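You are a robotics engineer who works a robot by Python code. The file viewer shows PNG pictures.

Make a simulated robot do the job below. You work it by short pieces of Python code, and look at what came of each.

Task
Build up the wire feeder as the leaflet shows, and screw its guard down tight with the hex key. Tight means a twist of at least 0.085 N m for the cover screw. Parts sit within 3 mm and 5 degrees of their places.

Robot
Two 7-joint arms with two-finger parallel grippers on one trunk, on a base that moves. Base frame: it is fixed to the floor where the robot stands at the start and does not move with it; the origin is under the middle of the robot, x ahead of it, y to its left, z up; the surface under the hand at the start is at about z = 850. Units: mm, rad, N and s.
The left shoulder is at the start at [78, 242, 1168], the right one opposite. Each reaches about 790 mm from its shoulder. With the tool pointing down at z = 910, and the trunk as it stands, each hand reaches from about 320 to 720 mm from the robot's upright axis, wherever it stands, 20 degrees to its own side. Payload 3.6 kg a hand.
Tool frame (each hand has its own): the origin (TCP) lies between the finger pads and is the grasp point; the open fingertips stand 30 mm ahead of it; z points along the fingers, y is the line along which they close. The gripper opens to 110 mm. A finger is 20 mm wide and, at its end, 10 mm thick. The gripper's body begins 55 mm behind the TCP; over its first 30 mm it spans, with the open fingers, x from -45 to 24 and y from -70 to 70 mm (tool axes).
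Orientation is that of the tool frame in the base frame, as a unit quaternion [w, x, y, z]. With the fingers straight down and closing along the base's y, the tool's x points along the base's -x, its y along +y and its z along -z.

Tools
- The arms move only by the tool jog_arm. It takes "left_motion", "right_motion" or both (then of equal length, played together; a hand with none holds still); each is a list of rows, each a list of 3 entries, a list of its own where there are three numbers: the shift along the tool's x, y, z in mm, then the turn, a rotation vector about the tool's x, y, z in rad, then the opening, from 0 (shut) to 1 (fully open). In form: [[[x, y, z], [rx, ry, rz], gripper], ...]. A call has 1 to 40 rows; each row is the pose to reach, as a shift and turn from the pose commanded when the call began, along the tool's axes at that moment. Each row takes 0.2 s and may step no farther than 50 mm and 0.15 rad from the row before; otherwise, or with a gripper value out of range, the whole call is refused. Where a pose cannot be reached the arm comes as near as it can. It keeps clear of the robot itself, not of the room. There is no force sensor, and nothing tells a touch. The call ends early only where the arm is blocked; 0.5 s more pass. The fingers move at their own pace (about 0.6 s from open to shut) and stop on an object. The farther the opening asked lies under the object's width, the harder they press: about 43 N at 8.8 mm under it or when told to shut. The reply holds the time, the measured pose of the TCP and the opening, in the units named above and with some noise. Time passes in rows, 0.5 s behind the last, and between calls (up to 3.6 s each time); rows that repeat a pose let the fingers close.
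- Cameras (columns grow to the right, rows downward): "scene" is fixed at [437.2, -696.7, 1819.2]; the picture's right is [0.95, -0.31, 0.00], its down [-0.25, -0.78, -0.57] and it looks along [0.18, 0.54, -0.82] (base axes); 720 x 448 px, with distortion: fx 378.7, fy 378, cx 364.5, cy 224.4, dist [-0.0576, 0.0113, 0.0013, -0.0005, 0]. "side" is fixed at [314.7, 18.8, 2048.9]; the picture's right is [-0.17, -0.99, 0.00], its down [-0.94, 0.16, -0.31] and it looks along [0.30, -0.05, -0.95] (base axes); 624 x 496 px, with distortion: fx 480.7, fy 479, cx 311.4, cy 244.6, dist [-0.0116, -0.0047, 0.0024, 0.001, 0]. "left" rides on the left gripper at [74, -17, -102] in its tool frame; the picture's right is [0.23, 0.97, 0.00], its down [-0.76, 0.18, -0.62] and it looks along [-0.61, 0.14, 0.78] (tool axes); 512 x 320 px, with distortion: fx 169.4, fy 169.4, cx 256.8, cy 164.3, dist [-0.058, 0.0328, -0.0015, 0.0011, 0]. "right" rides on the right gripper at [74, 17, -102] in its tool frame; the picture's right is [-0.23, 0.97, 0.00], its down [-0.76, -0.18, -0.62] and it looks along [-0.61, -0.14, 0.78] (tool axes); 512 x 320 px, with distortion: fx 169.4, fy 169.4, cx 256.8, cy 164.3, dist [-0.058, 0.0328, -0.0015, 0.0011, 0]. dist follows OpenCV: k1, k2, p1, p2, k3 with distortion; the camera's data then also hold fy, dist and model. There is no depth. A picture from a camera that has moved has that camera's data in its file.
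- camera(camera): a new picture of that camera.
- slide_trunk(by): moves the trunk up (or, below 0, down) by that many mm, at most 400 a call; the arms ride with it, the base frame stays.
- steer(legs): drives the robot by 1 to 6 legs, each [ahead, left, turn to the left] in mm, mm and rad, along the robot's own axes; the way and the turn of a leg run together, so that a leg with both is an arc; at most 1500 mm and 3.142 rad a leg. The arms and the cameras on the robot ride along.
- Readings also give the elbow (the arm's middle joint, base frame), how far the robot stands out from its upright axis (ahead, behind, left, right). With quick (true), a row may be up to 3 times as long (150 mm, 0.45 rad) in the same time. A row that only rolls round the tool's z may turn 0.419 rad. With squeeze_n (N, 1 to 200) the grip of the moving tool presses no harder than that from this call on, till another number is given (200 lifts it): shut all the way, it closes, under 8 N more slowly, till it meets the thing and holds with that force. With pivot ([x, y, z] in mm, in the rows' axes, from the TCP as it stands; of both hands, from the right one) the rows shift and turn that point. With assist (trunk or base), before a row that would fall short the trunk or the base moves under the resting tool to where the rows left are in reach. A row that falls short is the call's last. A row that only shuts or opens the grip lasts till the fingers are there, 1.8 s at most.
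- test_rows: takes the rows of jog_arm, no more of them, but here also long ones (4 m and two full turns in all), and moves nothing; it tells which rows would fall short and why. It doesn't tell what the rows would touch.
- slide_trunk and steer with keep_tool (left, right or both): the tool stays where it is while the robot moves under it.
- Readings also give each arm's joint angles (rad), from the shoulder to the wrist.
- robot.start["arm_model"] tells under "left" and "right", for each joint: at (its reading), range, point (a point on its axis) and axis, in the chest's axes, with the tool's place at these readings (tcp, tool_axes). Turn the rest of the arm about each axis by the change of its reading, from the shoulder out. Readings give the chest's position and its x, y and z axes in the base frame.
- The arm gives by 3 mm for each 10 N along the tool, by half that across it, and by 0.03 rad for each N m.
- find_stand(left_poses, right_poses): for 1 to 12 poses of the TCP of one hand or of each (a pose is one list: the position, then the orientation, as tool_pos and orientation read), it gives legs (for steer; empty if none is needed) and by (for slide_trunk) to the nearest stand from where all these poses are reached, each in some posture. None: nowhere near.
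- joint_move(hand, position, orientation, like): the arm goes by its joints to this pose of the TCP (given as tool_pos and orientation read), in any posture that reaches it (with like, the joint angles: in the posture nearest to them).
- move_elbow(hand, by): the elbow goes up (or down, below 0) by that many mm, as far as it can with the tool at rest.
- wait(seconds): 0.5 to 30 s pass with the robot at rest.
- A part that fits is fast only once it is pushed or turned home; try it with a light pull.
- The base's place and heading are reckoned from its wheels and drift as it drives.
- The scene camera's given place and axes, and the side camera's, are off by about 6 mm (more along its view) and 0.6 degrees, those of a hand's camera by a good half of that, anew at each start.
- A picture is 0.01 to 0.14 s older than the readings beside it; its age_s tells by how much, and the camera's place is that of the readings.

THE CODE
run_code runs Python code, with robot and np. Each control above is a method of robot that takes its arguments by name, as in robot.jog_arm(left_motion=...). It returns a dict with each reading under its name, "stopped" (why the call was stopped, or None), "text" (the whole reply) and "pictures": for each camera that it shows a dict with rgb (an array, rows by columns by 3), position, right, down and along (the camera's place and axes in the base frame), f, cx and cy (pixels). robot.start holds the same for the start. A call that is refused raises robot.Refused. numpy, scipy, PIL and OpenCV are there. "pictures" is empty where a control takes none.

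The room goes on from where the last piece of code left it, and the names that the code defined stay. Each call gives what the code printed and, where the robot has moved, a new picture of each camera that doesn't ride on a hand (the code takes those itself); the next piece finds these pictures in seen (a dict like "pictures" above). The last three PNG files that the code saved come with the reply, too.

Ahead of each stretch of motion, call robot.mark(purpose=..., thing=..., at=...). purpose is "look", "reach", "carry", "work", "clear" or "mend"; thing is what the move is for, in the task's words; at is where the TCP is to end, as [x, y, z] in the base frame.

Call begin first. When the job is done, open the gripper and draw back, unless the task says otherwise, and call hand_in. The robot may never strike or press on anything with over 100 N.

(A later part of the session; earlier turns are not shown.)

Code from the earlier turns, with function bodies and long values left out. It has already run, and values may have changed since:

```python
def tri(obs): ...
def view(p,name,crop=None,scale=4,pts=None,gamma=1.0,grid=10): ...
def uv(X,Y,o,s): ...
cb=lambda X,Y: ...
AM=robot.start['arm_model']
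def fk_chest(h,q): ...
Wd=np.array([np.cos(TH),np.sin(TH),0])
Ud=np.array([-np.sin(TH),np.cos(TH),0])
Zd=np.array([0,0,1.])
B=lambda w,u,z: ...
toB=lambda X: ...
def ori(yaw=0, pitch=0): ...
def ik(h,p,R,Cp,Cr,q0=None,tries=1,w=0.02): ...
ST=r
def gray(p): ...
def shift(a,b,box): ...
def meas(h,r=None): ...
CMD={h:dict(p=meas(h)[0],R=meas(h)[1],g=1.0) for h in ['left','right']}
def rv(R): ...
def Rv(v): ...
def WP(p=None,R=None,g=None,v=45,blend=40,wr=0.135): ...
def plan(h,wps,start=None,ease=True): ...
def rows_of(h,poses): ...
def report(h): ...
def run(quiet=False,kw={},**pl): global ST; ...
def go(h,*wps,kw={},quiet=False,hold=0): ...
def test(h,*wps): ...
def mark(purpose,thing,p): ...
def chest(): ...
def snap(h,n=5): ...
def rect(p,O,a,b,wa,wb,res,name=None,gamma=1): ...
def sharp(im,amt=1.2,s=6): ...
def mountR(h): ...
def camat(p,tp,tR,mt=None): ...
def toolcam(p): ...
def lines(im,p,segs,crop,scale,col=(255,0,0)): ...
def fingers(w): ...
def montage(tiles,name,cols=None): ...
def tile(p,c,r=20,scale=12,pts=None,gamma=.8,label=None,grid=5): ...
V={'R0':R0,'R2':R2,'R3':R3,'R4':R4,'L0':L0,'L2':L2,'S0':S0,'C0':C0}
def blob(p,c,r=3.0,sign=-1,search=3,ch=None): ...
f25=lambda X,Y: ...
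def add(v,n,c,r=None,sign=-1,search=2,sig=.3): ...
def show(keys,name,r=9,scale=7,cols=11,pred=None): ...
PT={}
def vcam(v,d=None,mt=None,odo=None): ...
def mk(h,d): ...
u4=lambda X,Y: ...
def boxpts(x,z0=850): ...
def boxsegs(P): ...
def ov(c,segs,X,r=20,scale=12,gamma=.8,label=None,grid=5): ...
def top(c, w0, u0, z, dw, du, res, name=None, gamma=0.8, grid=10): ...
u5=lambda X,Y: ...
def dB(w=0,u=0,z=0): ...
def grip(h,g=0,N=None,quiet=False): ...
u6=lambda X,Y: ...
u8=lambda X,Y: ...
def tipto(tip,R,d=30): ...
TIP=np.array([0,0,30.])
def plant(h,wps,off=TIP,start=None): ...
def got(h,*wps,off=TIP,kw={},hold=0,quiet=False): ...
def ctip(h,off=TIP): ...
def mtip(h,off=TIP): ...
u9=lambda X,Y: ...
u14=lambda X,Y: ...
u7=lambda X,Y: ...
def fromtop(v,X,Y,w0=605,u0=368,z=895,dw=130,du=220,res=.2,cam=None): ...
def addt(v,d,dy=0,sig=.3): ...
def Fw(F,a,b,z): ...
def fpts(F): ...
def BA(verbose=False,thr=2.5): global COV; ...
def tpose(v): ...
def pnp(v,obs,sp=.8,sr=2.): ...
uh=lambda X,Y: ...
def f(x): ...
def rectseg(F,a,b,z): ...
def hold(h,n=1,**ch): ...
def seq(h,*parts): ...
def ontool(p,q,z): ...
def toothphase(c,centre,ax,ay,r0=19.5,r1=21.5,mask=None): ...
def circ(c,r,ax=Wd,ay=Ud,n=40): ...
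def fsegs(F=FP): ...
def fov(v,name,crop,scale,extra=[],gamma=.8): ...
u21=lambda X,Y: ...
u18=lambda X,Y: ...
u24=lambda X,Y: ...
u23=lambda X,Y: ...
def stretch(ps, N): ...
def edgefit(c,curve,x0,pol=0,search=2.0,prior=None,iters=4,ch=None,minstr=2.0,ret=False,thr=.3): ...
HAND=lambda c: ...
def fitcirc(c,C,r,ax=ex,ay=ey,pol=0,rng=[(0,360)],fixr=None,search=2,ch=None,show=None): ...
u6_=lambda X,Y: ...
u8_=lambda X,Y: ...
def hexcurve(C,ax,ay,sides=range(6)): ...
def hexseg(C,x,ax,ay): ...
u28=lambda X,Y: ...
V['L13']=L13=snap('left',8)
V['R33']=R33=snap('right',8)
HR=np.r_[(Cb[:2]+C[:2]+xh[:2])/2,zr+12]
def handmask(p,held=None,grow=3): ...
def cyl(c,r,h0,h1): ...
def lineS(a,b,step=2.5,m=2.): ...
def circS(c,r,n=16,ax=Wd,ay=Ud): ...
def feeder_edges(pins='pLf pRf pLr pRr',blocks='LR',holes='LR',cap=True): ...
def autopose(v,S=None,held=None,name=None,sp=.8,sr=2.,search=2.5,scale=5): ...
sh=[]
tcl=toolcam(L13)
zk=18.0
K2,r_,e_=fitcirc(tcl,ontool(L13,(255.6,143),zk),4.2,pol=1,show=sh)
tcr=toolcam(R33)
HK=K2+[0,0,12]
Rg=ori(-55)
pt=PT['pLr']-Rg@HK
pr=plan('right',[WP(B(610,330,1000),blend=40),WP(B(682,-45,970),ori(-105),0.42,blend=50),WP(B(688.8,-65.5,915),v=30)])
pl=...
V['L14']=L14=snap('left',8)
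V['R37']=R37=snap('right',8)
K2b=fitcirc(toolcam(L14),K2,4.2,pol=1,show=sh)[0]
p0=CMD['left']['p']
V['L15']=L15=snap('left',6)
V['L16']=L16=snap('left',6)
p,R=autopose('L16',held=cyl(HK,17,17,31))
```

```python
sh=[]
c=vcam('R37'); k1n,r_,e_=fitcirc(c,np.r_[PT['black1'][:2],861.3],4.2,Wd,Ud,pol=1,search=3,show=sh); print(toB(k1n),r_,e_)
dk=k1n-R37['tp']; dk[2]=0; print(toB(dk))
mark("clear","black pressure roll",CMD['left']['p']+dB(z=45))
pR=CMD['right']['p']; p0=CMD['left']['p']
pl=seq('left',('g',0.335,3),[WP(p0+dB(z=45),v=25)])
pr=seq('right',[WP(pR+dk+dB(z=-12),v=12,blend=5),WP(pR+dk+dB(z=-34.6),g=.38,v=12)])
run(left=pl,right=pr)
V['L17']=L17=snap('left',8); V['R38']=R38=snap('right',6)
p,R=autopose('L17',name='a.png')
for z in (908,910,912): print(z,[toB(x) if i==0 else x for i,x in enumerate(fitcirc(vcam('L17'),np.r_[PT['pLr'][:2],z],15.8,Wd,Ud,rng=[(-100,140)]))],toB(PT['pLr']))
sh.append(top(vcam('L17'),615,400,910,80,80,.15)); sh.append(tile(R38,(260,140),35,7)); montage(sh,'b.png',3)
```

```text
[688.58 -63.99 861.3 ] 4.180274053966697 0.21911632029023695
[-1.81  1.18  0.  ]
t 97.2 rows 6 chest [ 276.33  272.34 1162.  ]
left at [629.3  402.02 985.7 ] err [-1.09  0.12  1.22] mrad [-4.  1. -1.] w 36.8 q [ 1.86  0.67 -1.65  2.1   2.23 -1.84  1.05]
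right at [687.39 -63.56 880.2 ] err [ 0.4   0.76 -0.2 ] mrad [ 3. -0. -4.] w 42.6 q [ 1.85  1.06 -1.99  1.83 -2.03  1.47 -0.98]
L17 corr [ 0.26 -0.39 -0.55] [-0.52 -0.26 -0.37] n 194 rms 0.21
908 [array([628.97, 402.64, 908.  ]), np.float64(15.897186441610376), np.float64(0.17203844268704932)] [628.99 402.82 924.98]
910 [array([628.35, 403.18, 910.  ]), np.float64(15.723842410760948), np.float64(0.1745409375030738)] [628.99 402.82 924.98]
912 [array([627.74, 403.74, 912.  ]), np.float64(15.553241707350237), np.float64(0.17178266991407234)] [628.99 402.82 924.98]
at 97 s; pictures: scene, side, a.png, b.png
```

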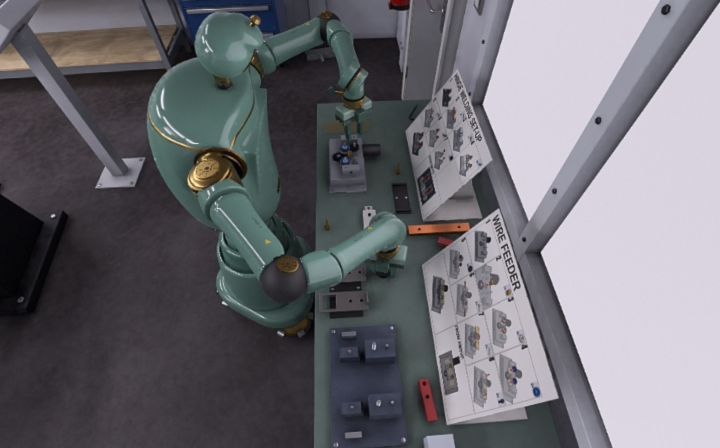

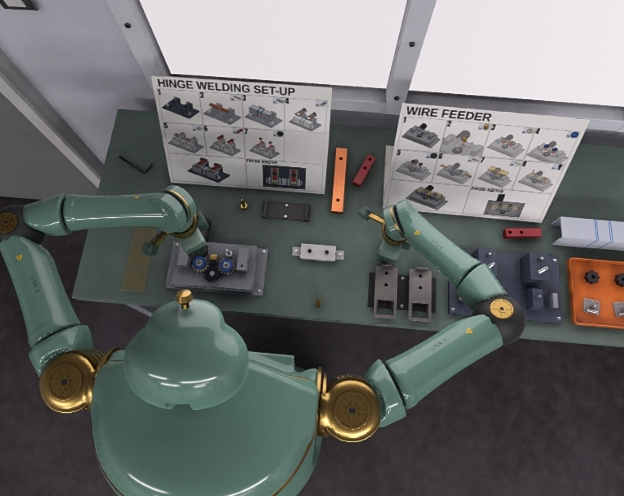

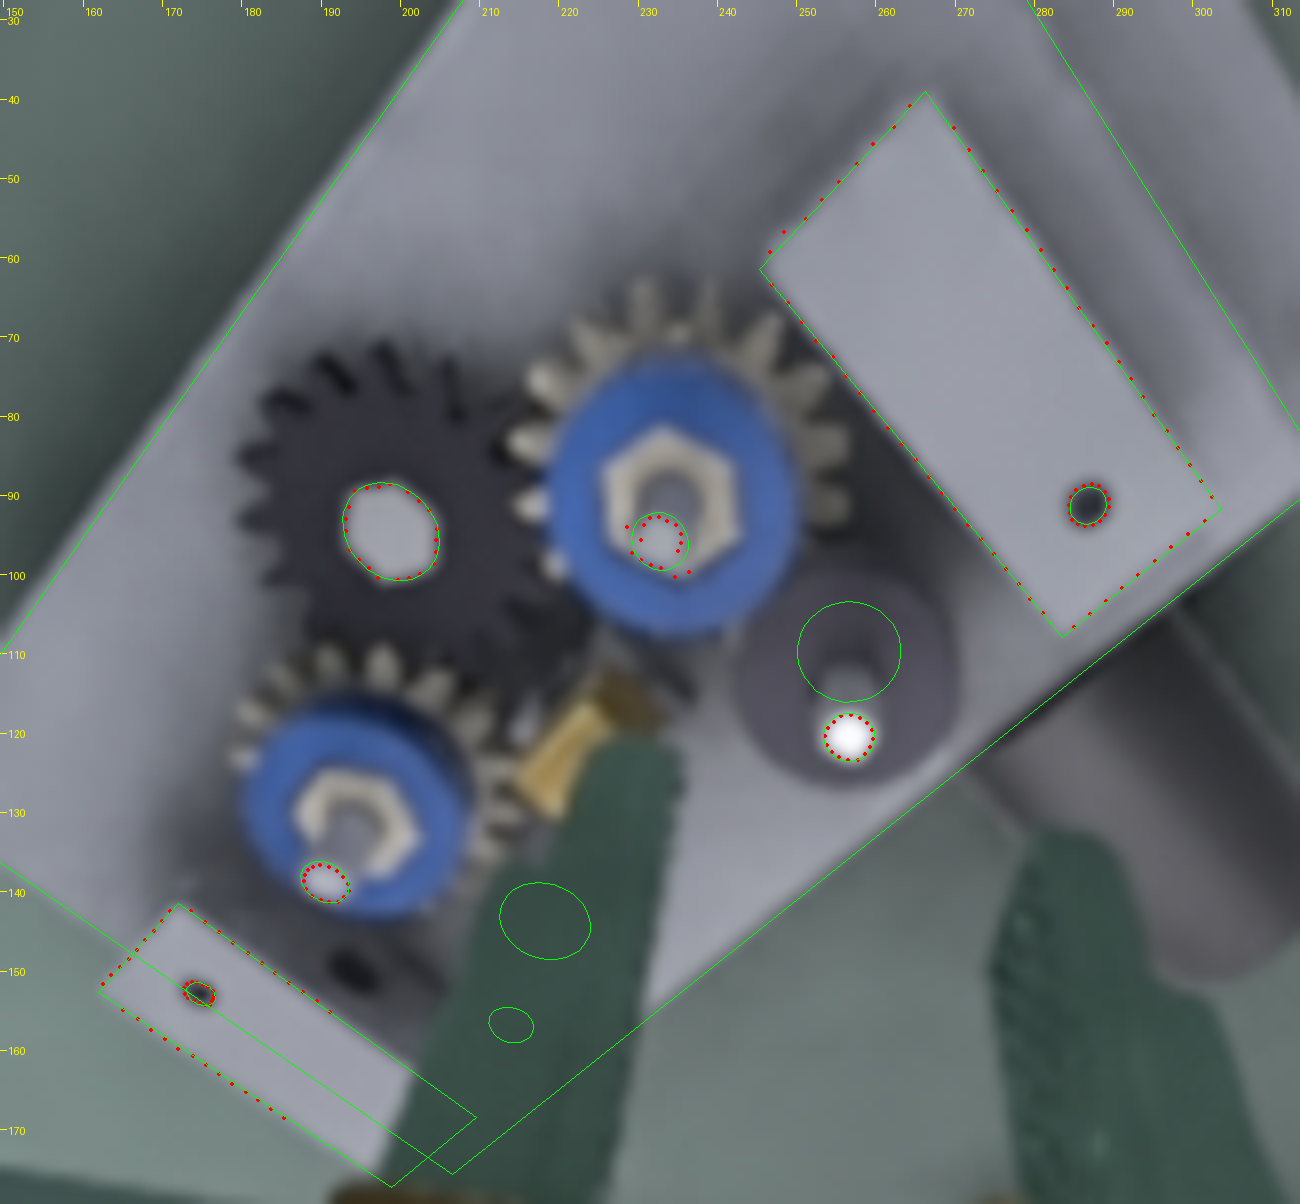

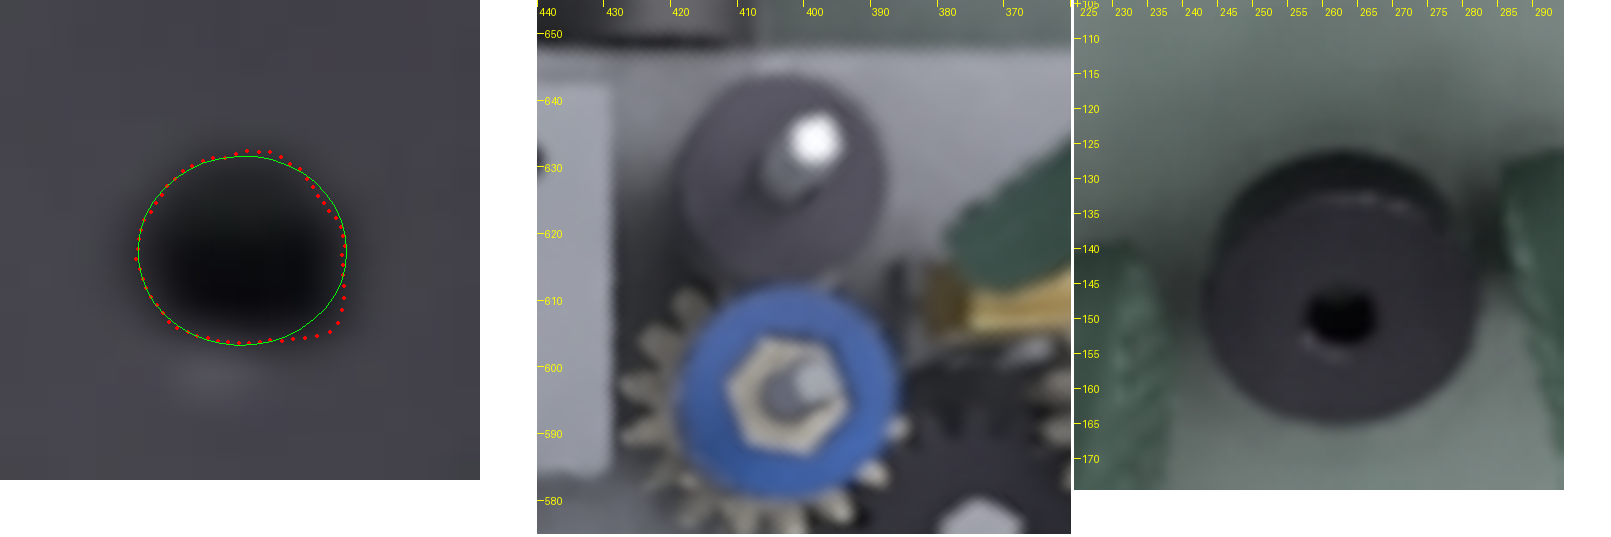

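```python
for v in ['R30','R36']: autopose(v)
views1=['R19','R21','R12','S0','C0']; views2=['R7','R28','R30','L10','L9','R21']
g1=tri([(vcam('R19'),f25(497,207)),(vcam('R21'),f25(253,456)),(vcam('C0'),cb(130,199)[1])]); print(toB(g1[0]),g1[1])
g2=tri([(vcam('R7'),f25(1007,294)),(vcam('R28'),u28(1331,1075)),(vcam('L10'),f25(208,403)),(vcam('R30'),uv(1038,815,(170,10),5))]); print(toB(g2[0]),g2[1])
def gsegs(c,tip,d,prof):
    # silhouette + rings of a body of revolution; prof: (distance from the head's end, radius); d: head -> tip
    L=prof[-1][0]; o=tip-d*L; n=np.cross(d,o-c['position']); n/=np.linalg.norm(n); m=np.cross(n,d)
    return [[o+d*s_+sg*r*n for s_,r in prof] for sg in(1,-1)]+[circ(o+d*s_,r,n,m) for s_,r in prof]
prof=[(0,8.5),(14,8.5),(14,4.7),(43,4.7),(54,2.2)]
G1=g1[0]; G2=g2[0]
montage([ov(vcam(v),gsegs(vcam(v),G,Zd,prof),G-25*Zd,30,8,.7,v) for G,v in [(G1,'R19'),(G1,'R21'),(G2,'R7'),(G2,'R28'),(G2,'R30'),(G2,'L10')]],'a.png',3)
montage([top(vcam('S0'),740,300,850,260,360,.3,grid=20)],'b.png',1)
```

```text
R30 corr [ 0.51 -1.    0.52] [ 0.43 -0.06  4.45] n 155 rms 0.42
R36 corr [ 0.38 -1.26  0.25] [-0.27 -0.15 -2.53] n 163 rms 0.18
[529.45 101.94 897.7 ] [array([0.1, 0.3]), array([0.4, 0.1]), array([-0.2, -0. ])]
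[773.81 322.7  900.52] [array([-0.9,  0.6]), array([ 0.8, -0.7]), array([0.4, 0.3]), array([-0.2,  0.5])]
at 97 s; pictures: a.png, b.png
```

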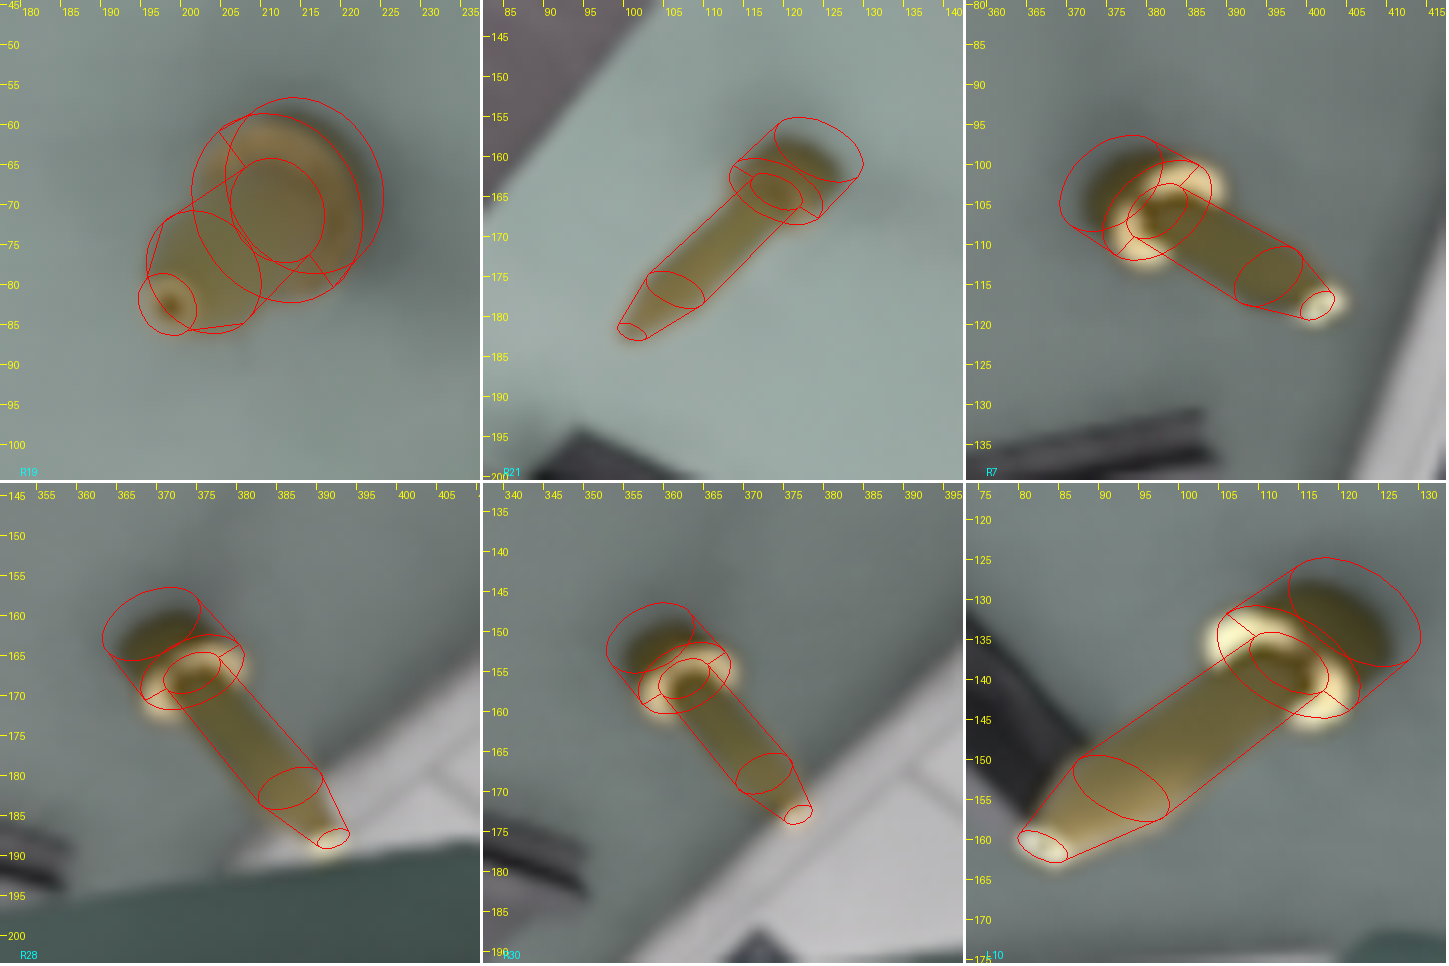

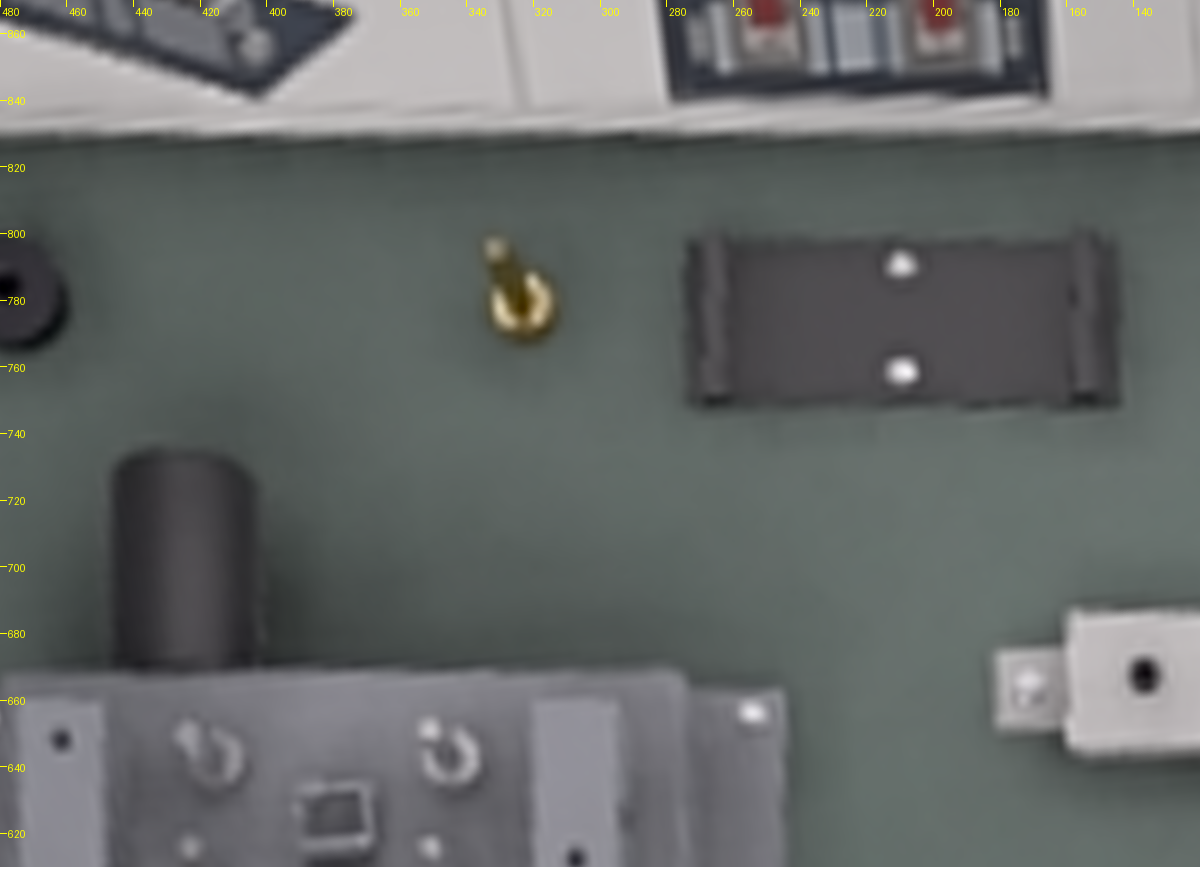

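```python
def ikpath(h,poses,q0=None,verbose=True,step=1):
    q=np.array(ST[h+'_joint angles']) if q0 is None else np.array(q0); rg=np.array(AM[h]['range']); out=[]; worst=0
    for i,P in enumerate(poses):
        e,q=ik(h,P['p'],P['R'],*chest(),q)[0]; worst=max(worst,e); out.append(q)
    if verbose: print(h,'worst %.2f'%worst,'end q',q,'margin %.2f'%np.min(np.minimum(np.array(out)-rg[:,0],rg[:,1]-np.array(out))))
    return out
def allik(h,p,R,n=25):
    S=[q for e,q in ik(h,p,R,*chest(),None,n,w=.002) if e<.05]; Cp_,Cr_=chest()
    rows=[(toB(Cp_+Cr_@fk_chest(h,q)[2][3]),q) for q in S]; rows.sort(key=lambda x:(np.sign(x[1][5]),x[0][2]))
    for el,q in rows[::max(1,len(rows)//8)]: print('   elbow',el,'q',q)
Rp=ori(90,60); Ri=ori(90,-30)
print('L pick'); allik('left',tipto(B(529.5,93,860),Rp),Rp)
print('L insert'); allik('left',tipto(B(612.5,500,895),Ri),Ri)
print('R insert left block'); allik('right',tipto(B(612.5,500,895),Ri),Ri)
Rp=ori(-90,60)
print('R pick g1'); allik('right',tipto(B(529.5,110,860),Rp),Rp)
```

```text
L pick
   elbow [345.79 473.57 852.06] q [ 0.26 -0.06 -0.79  1.98  1.14 -1.51  2.9 ]
   elbow [370.89 496.54 854.94] q [ 0.35  0.02 -0.87  1.98  1.14 -1.41  2.96]
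   elbow [387.14 509.7  858.9 ] q [ 0.41  0.06 -0.93  1.98  1.14 -1.34  3.  ]
   elbow [387.14 509.7  858.9 ] q [ 0.41  0.06 -0.93  1.98  1.14 -1.34  3.  ]
   elbow [387.14 509.7  858.9 ] q [ 0.41  0.06 -0.93  1.98  1.14 -1.34  3.  ]
   elbow [495.39 566.93 922.39] q [ 0.85  0.26 -1.36  1.98  1.04 -0.89 -2.98]
   elbow [499.88 568.09 926.5 ] q [ 0.87  0.27 -1.38  1.98  1.03 -0.87 -2.96]
   elbow [ 605.57  526.81 1107.01] q [ 1.62  0.13 -2.12  1.98  0.01 -0.42 -1.54]
   elbow [ 606.12  524.98 1109.93] q [ 1.63  0.12 -2.13  1.98 -0.01 -0.43 -1.5 ]
   elbow [ 607.55  475.65 1171.87] q [ 1.85 -0.05 -2.34  1.98 -0.44 -0.55 -0.79]
   elbow [ 607.23  473.78 1173.76] q [ 1.86 -0.06 -2.35  1.98 -0.45 -0.56 -0.77]
   elbow [526.72 572.48 954.21] q [ 1.01  0.29 -1.52  1.98 -2.57  0.75 -0.08]
   elbow [ 562.41  569.25 1002.11] q [ 1.22  0.27 -1.73  1.98 -2.66  0.58  0.27]
   elbow [ 577.87  562.64 1029.21] q [ 1.33  0.25 -1.84  1.98 -2.77  0.51  0.51]
   elbow [ 607.1   521.19 1115.77] q [ 1.66  0.11 -2.15  1.98  2.86  0.43  1.49]
L insert
   elbow [ 564.62  672.86 1124.07] q [ 1.63  0.63 -1.7   2.11  2.42 -2.61 -2.14]
   elbow [ 571.06  665.44 1164.28] q [ 1.79  0.6  -1.88  2.11  2.28 -2.31 -2.34]
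   elbow [ 575.55  632.22 1239.59] q [ 2.09  0.47 -2.22  2.11  2.17 -1.85 -2.58]
   elbow [ 575.58  639.47 1227.62] q [ 2.04  0.5  -2.17  2.11 -2.2   1.92 -0.65]
   elbow [ 575.61  637.21 1231.51] q [ 2.06  0.49 -2.18  2.11 -2.18  1.9  -0.64]
R insert left block
   elbow [480.02 171.52 949.75] q [ 0.83 -0.4  -0.85  1.46  1.26 -2.08  0.28]
   elbow [512.55 146.07 966.26] q [ 0.96 -0.3  -1.    1.46  1.37 -1.92  0.34]
   elbow [526.11 136.19 976.75] q [ 1.03 -0.27 -1.06  1.46  1.41 -1.85  0.35]
   elbow [528.72 134.36 979.04] q [ 1.04 -0.26 -1.08  1.46  1.42 -1.83  0.36]
   elbow [ 569.48  109.   1031.74] q [ 1.29 -0.17 -1.33  1.46  1.55 -1.53  0.38]
   elbow [ 576.05  105.87 1044.96] q [ 1.34 -0.16 -1.39  1.46  1.58 -1.46  0.38]
   elbow [ 584.91  102.58 1067.29] q [ 1.43 -0.14 -1.48  1.46  1.63 -1.35  0.38]
   elbow [ 595.34  102.37 1111.57] q [ 1.59 -0.14 -1.65  1.46  1.72 -1.14  0.36]
   elbow [ 560.69  162.72 1256.93] q [ 2.16 -0.37 -2.25  1.46  2.48 -0.42 -0.16]
   elbow [ 594.01  101.7  1102.87] q [ 1.56 -0.14 -1.62  1.46 -2.09  1.18  2.86]
R pick g1
   elbow [259.99 -72.52 864.82] q [-0.04  0.32  0.23  2.21  2.29 -2.24  2.79]
   elbow [ 255.13 -132.21  893.83] q [-0.08  0.54  0.11  2.21  2.19 -1.88  2.59]
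   elbow [ 310.25 -257.42 1036.14] q [ 0.1   1.21 -0.46  2.21  2.23 -0.97  2.09]
   elbow [ 326.95 -265.68 1061.82] q [ 0.3   1.3  -0.71  2.21  2.3  -0.84  1.98]
   elbow [ 343.8  -270.08 1085.42] q [ 0.63  1.37 -1.09  2.21  2.38 -0.74  1.86]
   elbow [ 367.16 -271.09 1115.14] q [ 1.3   1.38 -1.82  2.21  2.54 -0.62  1.66]
   elbow [ 593.21  123.53 1165.03] q [ 1.84 -0.37  2.43  2.21 -0.56 -2.37  0.55]
   elbow [ 595.89  113.19 1174.44] q [ 1.87 -0.33  2.47  2.21 -0.65 -2.28  0.49]
   elbow [ 600.34   84.7  1196.72] q [ 1.94 -0.23  2.57  2.21 -0.83 -2.07  0.35]
   elbow [ 453.24 -235.99 1201.81] q [-0.97  2.1   0.22  2.21 -2.65 -0.5   0.61]
   elbow [ 475.99 -217.39 1219.24] q [-0.93  2.22  0.12  2.21 -2.36 -0.57  0.38]
   elbow [ 256.04 -150.8   906.05] q [-0.09  0.61  0.07  2.21 -2.07  1.76 -1.7 ]
   elbow [ 269.61 -207.31  956.18] q [-0.08  0.88 -0.09  2.21 -1.8   1.41 -1.58]
   elbow [ 307.97 -256.02 1032.62] q [ 0.09  1.2  -0.44  2.21 -1.44  0.98 -1.56]
   elbow [ 333.57 -267.87 1071.48] q [ 0.41  1.33 -0.84  2.21 -1.23  0.8  -1.62]
at 97 s; pictures: none, as the robot has not moved
```

```python
def testlong(h,poses):
    r=robot.test_rows(**{h+'_motion':rows_of(h,[dict(p=p,R=R,g=CMD[h]['g']) for p,R in poses])}); print(r['text'])
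Rp=ori(90,60); Ri=ori(90,-30)
path=[(B(610,500,1010),ori(-120)),(B(590,540,1010),ori(-200)),(B(570,520,1010),ori(-270)),(B(545,350,1000),ori(90,30)),(tipto(B(529.5,130,910),Rp),Rp),(tipto(B(529.5,93,860),Rp),Rp),(tipto(B(529.5,110,960),Rp),Rp),
 (B(570,350,1000),ori(90,15)),(tipto(B(612.5,500,950),Ri),Ri),(tipto(B(612.5,500,895),Ri),Ri),(B(612.5,500,925),ori(90,0)),(B(612.5,470,925),ori(90,0))]
testlong('left',path)
ps=plan('left',[WP(p,R,blend=0) for p,R in path]); qs=ikpath('left',ps)
for q in qs[::5]: print(q)
```

```text
left hand would fall short: row 9, 10, 11, 12 (row 9: joint 3, 7 at its end (1 is at the shoulder); short by 61.0 mm and 0.401 rad; another posture of the arm reaches the last pose; with assist the robot looks for a place from which the rows are in reach)
left worst 0.00 end q [ 1.54  0.91 -1.5   2.21  2.04 -1.92 -2.79] margin 0.00
[ 1.85  0.69 -1.64  2.1   2.23 -1.86  0.98]
[ 1.78  0.89 -1.5   2.2   2.32 -2.01  0.29]
[ 1.68  1.03 -1.35  2.25  2.39 -2.13 -0.4 ]
[ 1.56  1.09 -1.21  2.29  2.43 -2.22 -1.05]
[ 1.44  1.12 -1.06  2.32  2.48 -2.31 -1.67]
[ 1.34  1.07 -0.95  2.36  2.55 -2.42 -2.19]
[ 1.1   0.77 -0.74  2.44  2.38 -2.28 -2.41]
[ 0.46  0.11 -0.71  2.29  1.48 -1.92 -2.9 ]
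[ 0.95  0.25 -1.18  2.19  1.24 -1.23 -2.74]
[ 1.52  0.62 -1.28  2.31  2.04 -1.74 -2.51]
[ 1.88  0.64 -1.7   2.19  2.41 -2.21 -2.39]
[ 1.65  0.83 -1.65  2.19  2.13 -2.14 -2.6 ]
at 97 s; pictures: scene, side
```

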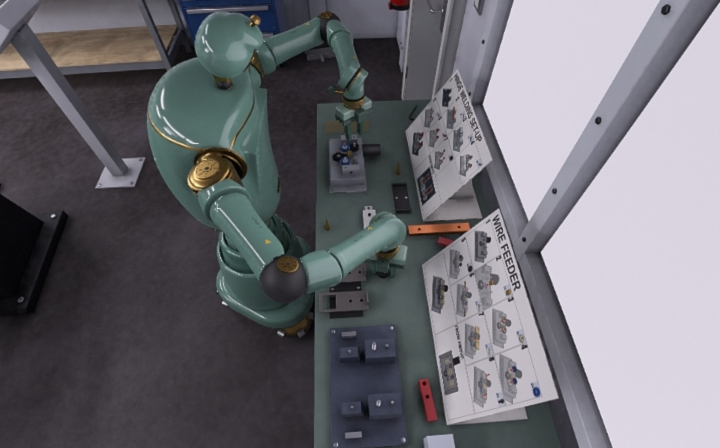

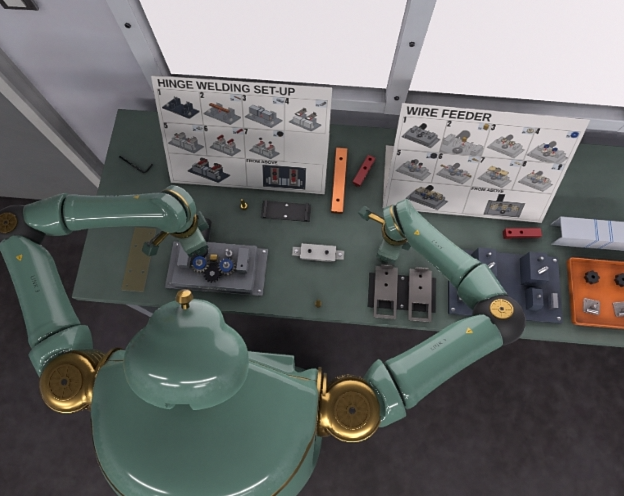

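```python
Rp=ori(-105,60); Ri=ori(-90,-30)
path=[(B(688,-64,960),ori(-105)),(B(629,335,960),ori(-125)),(B(690,270,990),ori(-110,30)),(tipto(B(768,300,905),Rp),Rp),(tipto(B(776,331,860),Rp),Rp),(tipto(B(770,320,950),Rp),Rp),(tipto(B(650,240,950),Ri),Ri),(tipto(B(612.5,240,895),Ri),Ri),(B(612.5,240,925),ori(-90)),(B(612.5,270,925),ori(-90))]
testlong('right',path)
for yw in (-90,-120):
  Rp=ori(yw,60); Ri=ori(90,-30)
  path=[(B(688,-64,960),ori(-105)),(B(612,240,960),ori(-90)),(B(560,80,960),ori(yw,30)),(tipto(B(529.5,80,905),Rp),Rp),(tipto(B(529.5,110,860),Rp),Rp),(tipto(B(529.5,110,950),Rp),Rp),(B(580,250,1000),ori(-180,15)),(B(600,400,1000),ori(-240,-10)),(tipto(B(612.5,500,950),Ri),Ri),(tipto(B(612.5,505,895),Ri),Ri),(B(612.5,500,925),ori(90,0)),(B(612.5,470,925),ori(90,0))]
  testlong('right',path)
```

```text
right hand would fall short: row 2, 7, 8, 9 (row 2: the arm would meet the other arm; short by 24.0 mm and 0.017 rad; another posture of the arm reaches the last pose; with assist the robot looks for a place from which the rows are in reach)
right hand would fall short: row 7, 8, 9, 10, 11, 12 (row 7: joint 4 at its end (1 is at the shoulder); short by 151.0 mm and 1.501 rad; no clear posture reaches the last pose from here; it does with the base 71.0 mm ahead and 71.0 to the left and the trunk moved by -150.0; with assist the robot looks for a place from which the rows are in reach)
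right hand would fall short: row 3, 4, 5, 6, 7, 8, 9, 10, 11, 12 (row 3: joint 4 at its end (1 is at the shoulder); short by 31.0 mm and 0.14 rad; no clear posture reaches the last pose from here; it does with the base 71.0 mm ahead and 71.0 to the left and the trunk moved by -150.0; with assist the robot looks for a place from which the rows are in reach)
at 97 s; pictures: scene, side
```

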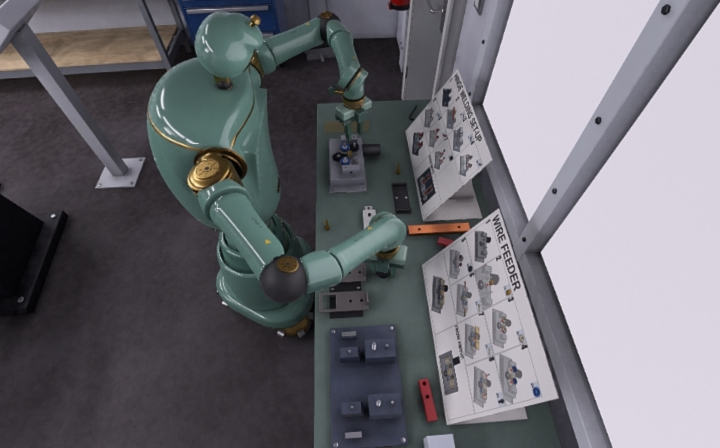

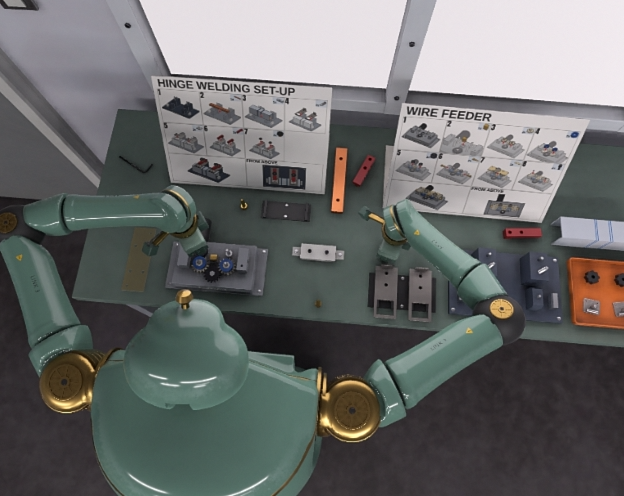

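```python
def testlong(h,poses,pr=True):
    r=robot.test_rows(**{h+'_motion':rows_of(h,[dict(p=p,R=R,g=CMD[h]['g']) for p,R in poses])}); return r['text']
Ri=ori(90,-30)
for yw in (80,90,100,110):
  for pit in (55,60):
    Rp=ori(yw,pit)
    pre=[(B(610,500,1010),ori(-120)),(B(590,540,1010),ori(-200)),(B(580,520,1010),ori(-270))]
    mid=[(B(560,350,1000),ori(yw,15)),(B(540,220,960),ori(yw,40)),(tipto(B(529.5,130,890),Rp),Rp)]
    path=pre+mid+[(tipto(B(529.5,93,860),Rp),Rp)]+mid[::-1]+[(B(600,450,980),ori(90,-10)),(tipto(B(612.5,500,950),Ri),Ri),(tipto(B(612.5,500,895),Ri),Ri),(B(612.5,500,925),ori(90,0)),(B(612.5,470,925),ori(90,0))]
    print(yw,pit,testlong('left',path)[:170])
```

```text
80 55 left hand would fall short: row 11, 12, 13, 14, 15 (row 11: joint 3, 7 at its end (1 is at the shoulder); short by 19.0 mm and 0.087 rad; another posture of the arm reach
80 60 left hand would fall short: row 11, 12, 13, 14, 15 (row 11: joint 3, 7 at its end (1 is at the shoulder); short by 19.0 mm and 0.087 rad; another posture of the arm reach
90 55 left hand would fall short: row 11, 12, 13, 14, 15 (row 11: joint 3, 7 at its end (1 is at the shoulder); short by 28.0 mm and 0.105 rad; another posture of the arm reach
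90 60 left hand would fall short: row 11, 12, 13, 14, 15 (row 11: joint 3, 7 at its end (1 is at the shoulder); short by 26.0 mm and 0.105 rad; another posture of the arm reach
100 55 left hand would fall short: row 4, 11, 12, 13, 14, 15 (row 4: joint 3, 7 at its end (1 is at the shoulder); short by 171.0 mm and 0.384 rad; another posture of the arm re
100 60 left hand would fall short: row 4, 11, 12, 13, 14, 15 (row 4: joint 3, 7 at its end (1 is at the shoulder); short by 171.0 mm and 0.384 rad; another posture of the arm re
110 55 left hand would fall short: row 4, 5, 6, 7, 8, 9, 10, 11, 12, 13, 14, 15 (row 4: joint 3, 7 at its end (1 is at the shoulder); short by 171.0 mm and 0.489 rad; another po
110 60 left hand would fall short: row 4, 5, 6, 7, 8, 9, 10, 11, 12, 13, 14, 15 (row 4: joint 3, 7 at its end (1 is at the shoulder); short by 171.0 mm and 0.489 rad; another po
at 97 s; pictures: scene, side
```

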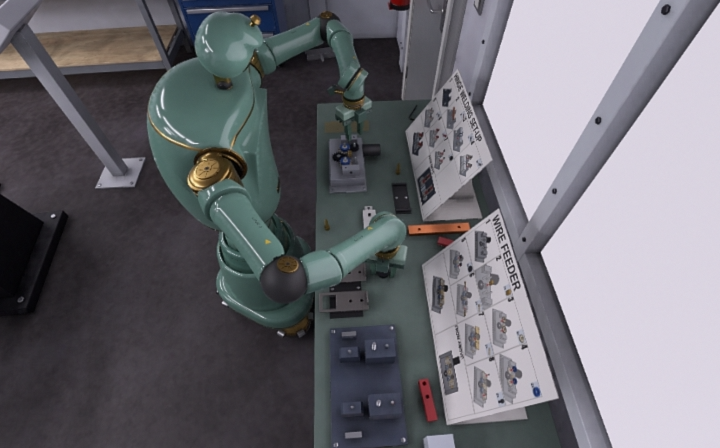

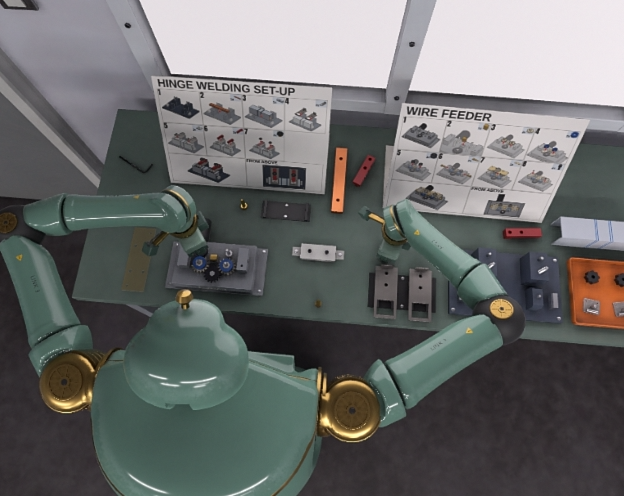

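```python
for yw in (70,80,90):
  for pit in (60,):
    Rp=ori(yw,pit)
    pre=[(B(610,500,1010),ori(-120)),(B(590,540,1010),ori(-200)),(B(580,520,1010),ori(-300))]
    mid=[(B(560,350,1000),ori(65,15)),(B(540,220,960),ori(yw,40)),(tipto(B(529.5,130,890),Rp),Rp)]
    path=pre+mid+[(tipto(B(529.5,93,860),Rp),Rp)]+mid[::-1]+[(B(600,450,980),ori(65,-15)),(tipto(B(612.5,500,950),Ri),Ri),(tipto(B(612.5,500,895),Ri),Ri),(tipto(B(612.5,470,895),Ri),Ri),(B(612.5,500,925),ori(90,-15)),(B(612.5,470,925),ori(90,-15)),(B(612.5,470,925),ori(90,0))]
    print(yw,pit,testlong('left',path)[:170])
```

```text
70 60 left hand would fall short: row 12, 13, 14, 15, 16, 17 (row 12: joint 3, 7 at its end (1 is at the shoulder); short by 24.0 mm and 0.332 rad; another posture of the arm r
80 60 left hand would fall short: row 12, 13, 14, 15, 16, 17 (row 12: joint 3, 7 at its end (1 is at the shoulder); short by 24.0 mm and 0.332 rad; another posture of the arm r
90 60 left hand would fall short: row 12, 13, 14, 15, 16, 17 (row 12: joint 3, 7 at its end (1 is at the shoulder); short by 23.0 mm and 0.314 rad; another posture of the arm r
at 97 s; pictures: scene, side
```

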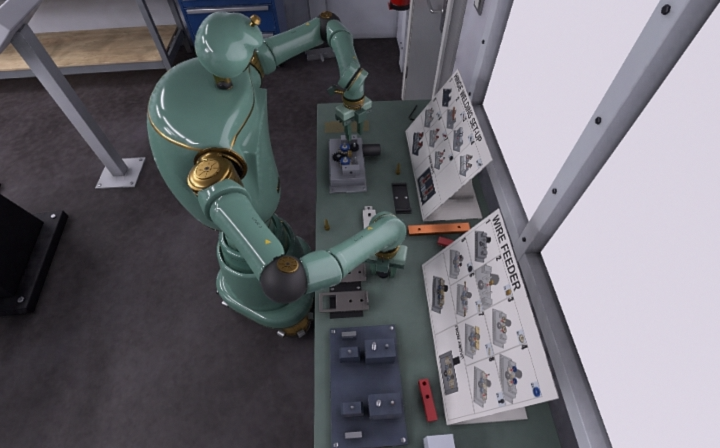

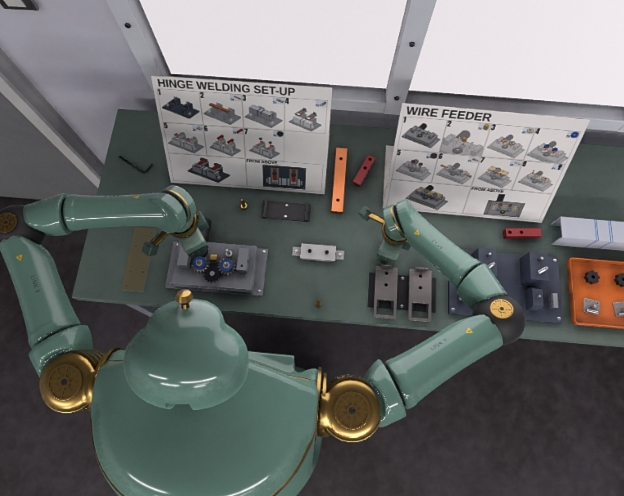

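```python
def rows_of(h,poses):
    c=CMD[h]; out=[]; prev=np.zeros(3)
    for q in poses:
        v=rv(c['R'].T@q['R']); a=np.linalg.norm(v)
        if a>1e-6:
            alt=v/a*(a-2*np.pi)
            if np.linalg.norm(alt-prev)<np.linalg.norm(v-prev): v=alt
        prev=v; out.append([[float(x) for x in c['R'].T@(q['p']-c['p'])],[float(x) for x in v],float(np.clip(q['g'],0,1))])
    return out
for yw in (80,90,100):
    Rp=ori(yw,60)
    pre=[(B(610,500,1010),ori(-120)),(B(590,540,1010),ori(-200)),(B(580,520,1010),ori(-255))]
    mid=[(B(560,350,1000),ori(100,15)),(B(540,220,960),ori(yw,40)),(tipto(B(529.5,130,890),Rp),Rp)]
    path=pre+mid+[(tipto(B(529.5,93,860),Rp),Rp)]+mid[::-1]+[(B(600,450,980),ori(95,-15)),(tipto(B(612.5,500,950),Ri),Ri),(tipto(B(612.5,500,895),Ri),Ri),(tipto(B(612.5,470,895),Ri),Ri),(B(612.5,500,925),ori(90,-15)),(B(612.5,470,925),ori(90,-15)),(B(612.5,470,925),ori(90,0))]
    print(yw,testlong('left',path)[:170])
```

```text
80 every row is in reach
90 every row is in reach
100 every row is in reach
at 97 s; pictures: scene, side
```

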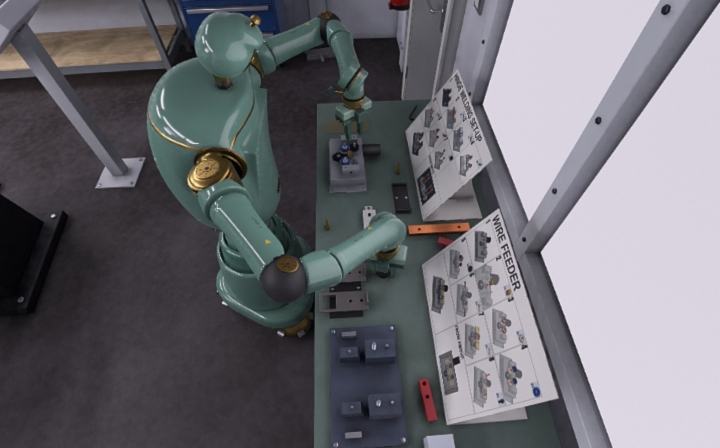

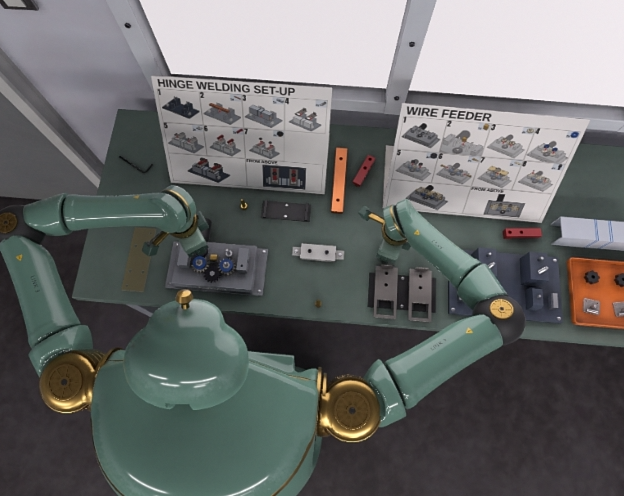

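```python
mark("reach","black pressure roll",CMD['right']['p'])
grip('right',0)
V['R39']=R39=snap('right',8); sh=[]
tcr=toolcam(R39); K1,r_,e_=fitcirc(tcr,ontool(R39,(261.3,149.8),18.5),4.2,pol=1,show=sh); print(K1,r_,fitcirc(tcr,K1,15.8,rng=[(-50,50),(130,230)],show=sh))
HK=K1+[0,0,12]; Rg=ori(-125); pt=PT['pRr']-Rg@HK
mark("carry","black pressure roll",pt-dB(z=14))
p0=CMD['right']['p']
pr=plan('right',[WP(p0+dB(z=70),v=25,blend=40),WP(pt+dB(10,-110,40),Rg,blend=50,v=45),WP(pt+dB(0,-1.5,22),blend=10,v=30),WP(pt+dB(0,-1.5,3.5),v=10)])
pl=plan('left',[WP(B(615,500,1010),ori(-100),blend=40),WP(B(595,600,1020),ori(-175),.3)])
run(left=pl,right=pr)
V['R40']=R40=snap('right',8)
p,R=autopose('R40',held=cyl(HK,17,17,31),name='a.png')
print('d',toB(PT['pRr']-(p+R@HK)),fitcirc(toolcam(R40),K1,4.2,pol=1,rng=[(60,300)],fixr=3,show=sh)[0])
montage(sh,'b.png',3)
```

```text
t 98.1 rows 1 chest [ 276.21  272.41 1162.1 ]
right at [688.   -63.51 880.4 ] err [1.01 0.81 0.  ] mrad [ 4.  1. -4.] w 30.6 q [ 1.85  1.06 -1.99  1.83 -2.03  1.47 -0.98]
[ 0.11  0.19 18.5 ] 3.899440673283929 (array([ 0.4 , -0.23, 18.5 ]), np.float64(15.96471519090814), np.float64(0.21822415476621287))
t 102.6 rows 17 chest [ 276.05  273.4  1163.6 ]
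left at [ 594.22  599.63 1021.4 ] err [-0.78 -0.37  1.4 ] mrad [-4. -1. -3.] w 33.3 q [ 1.54  1.32 -1.15  2.24  2.46 -2.21 -1.34]
right at [629.33 334.79 962.6 ] err [0.43 1.58 3.62] mrad [-4. -1.  2.] w 30.6 q [ 1.84  0.03 -1.7   1.64 -2.01  1.73  0.1 ]
R40 corr [-0.4   0.12 -1.07] [ 2.97  1.07 -0.37] n 158 rms 0.30
d [-0.02 -0.16 -6.04] [-0.89 -0.   18.5 ]
at 103 s; pictures: scene, side, a.png, b.png
```

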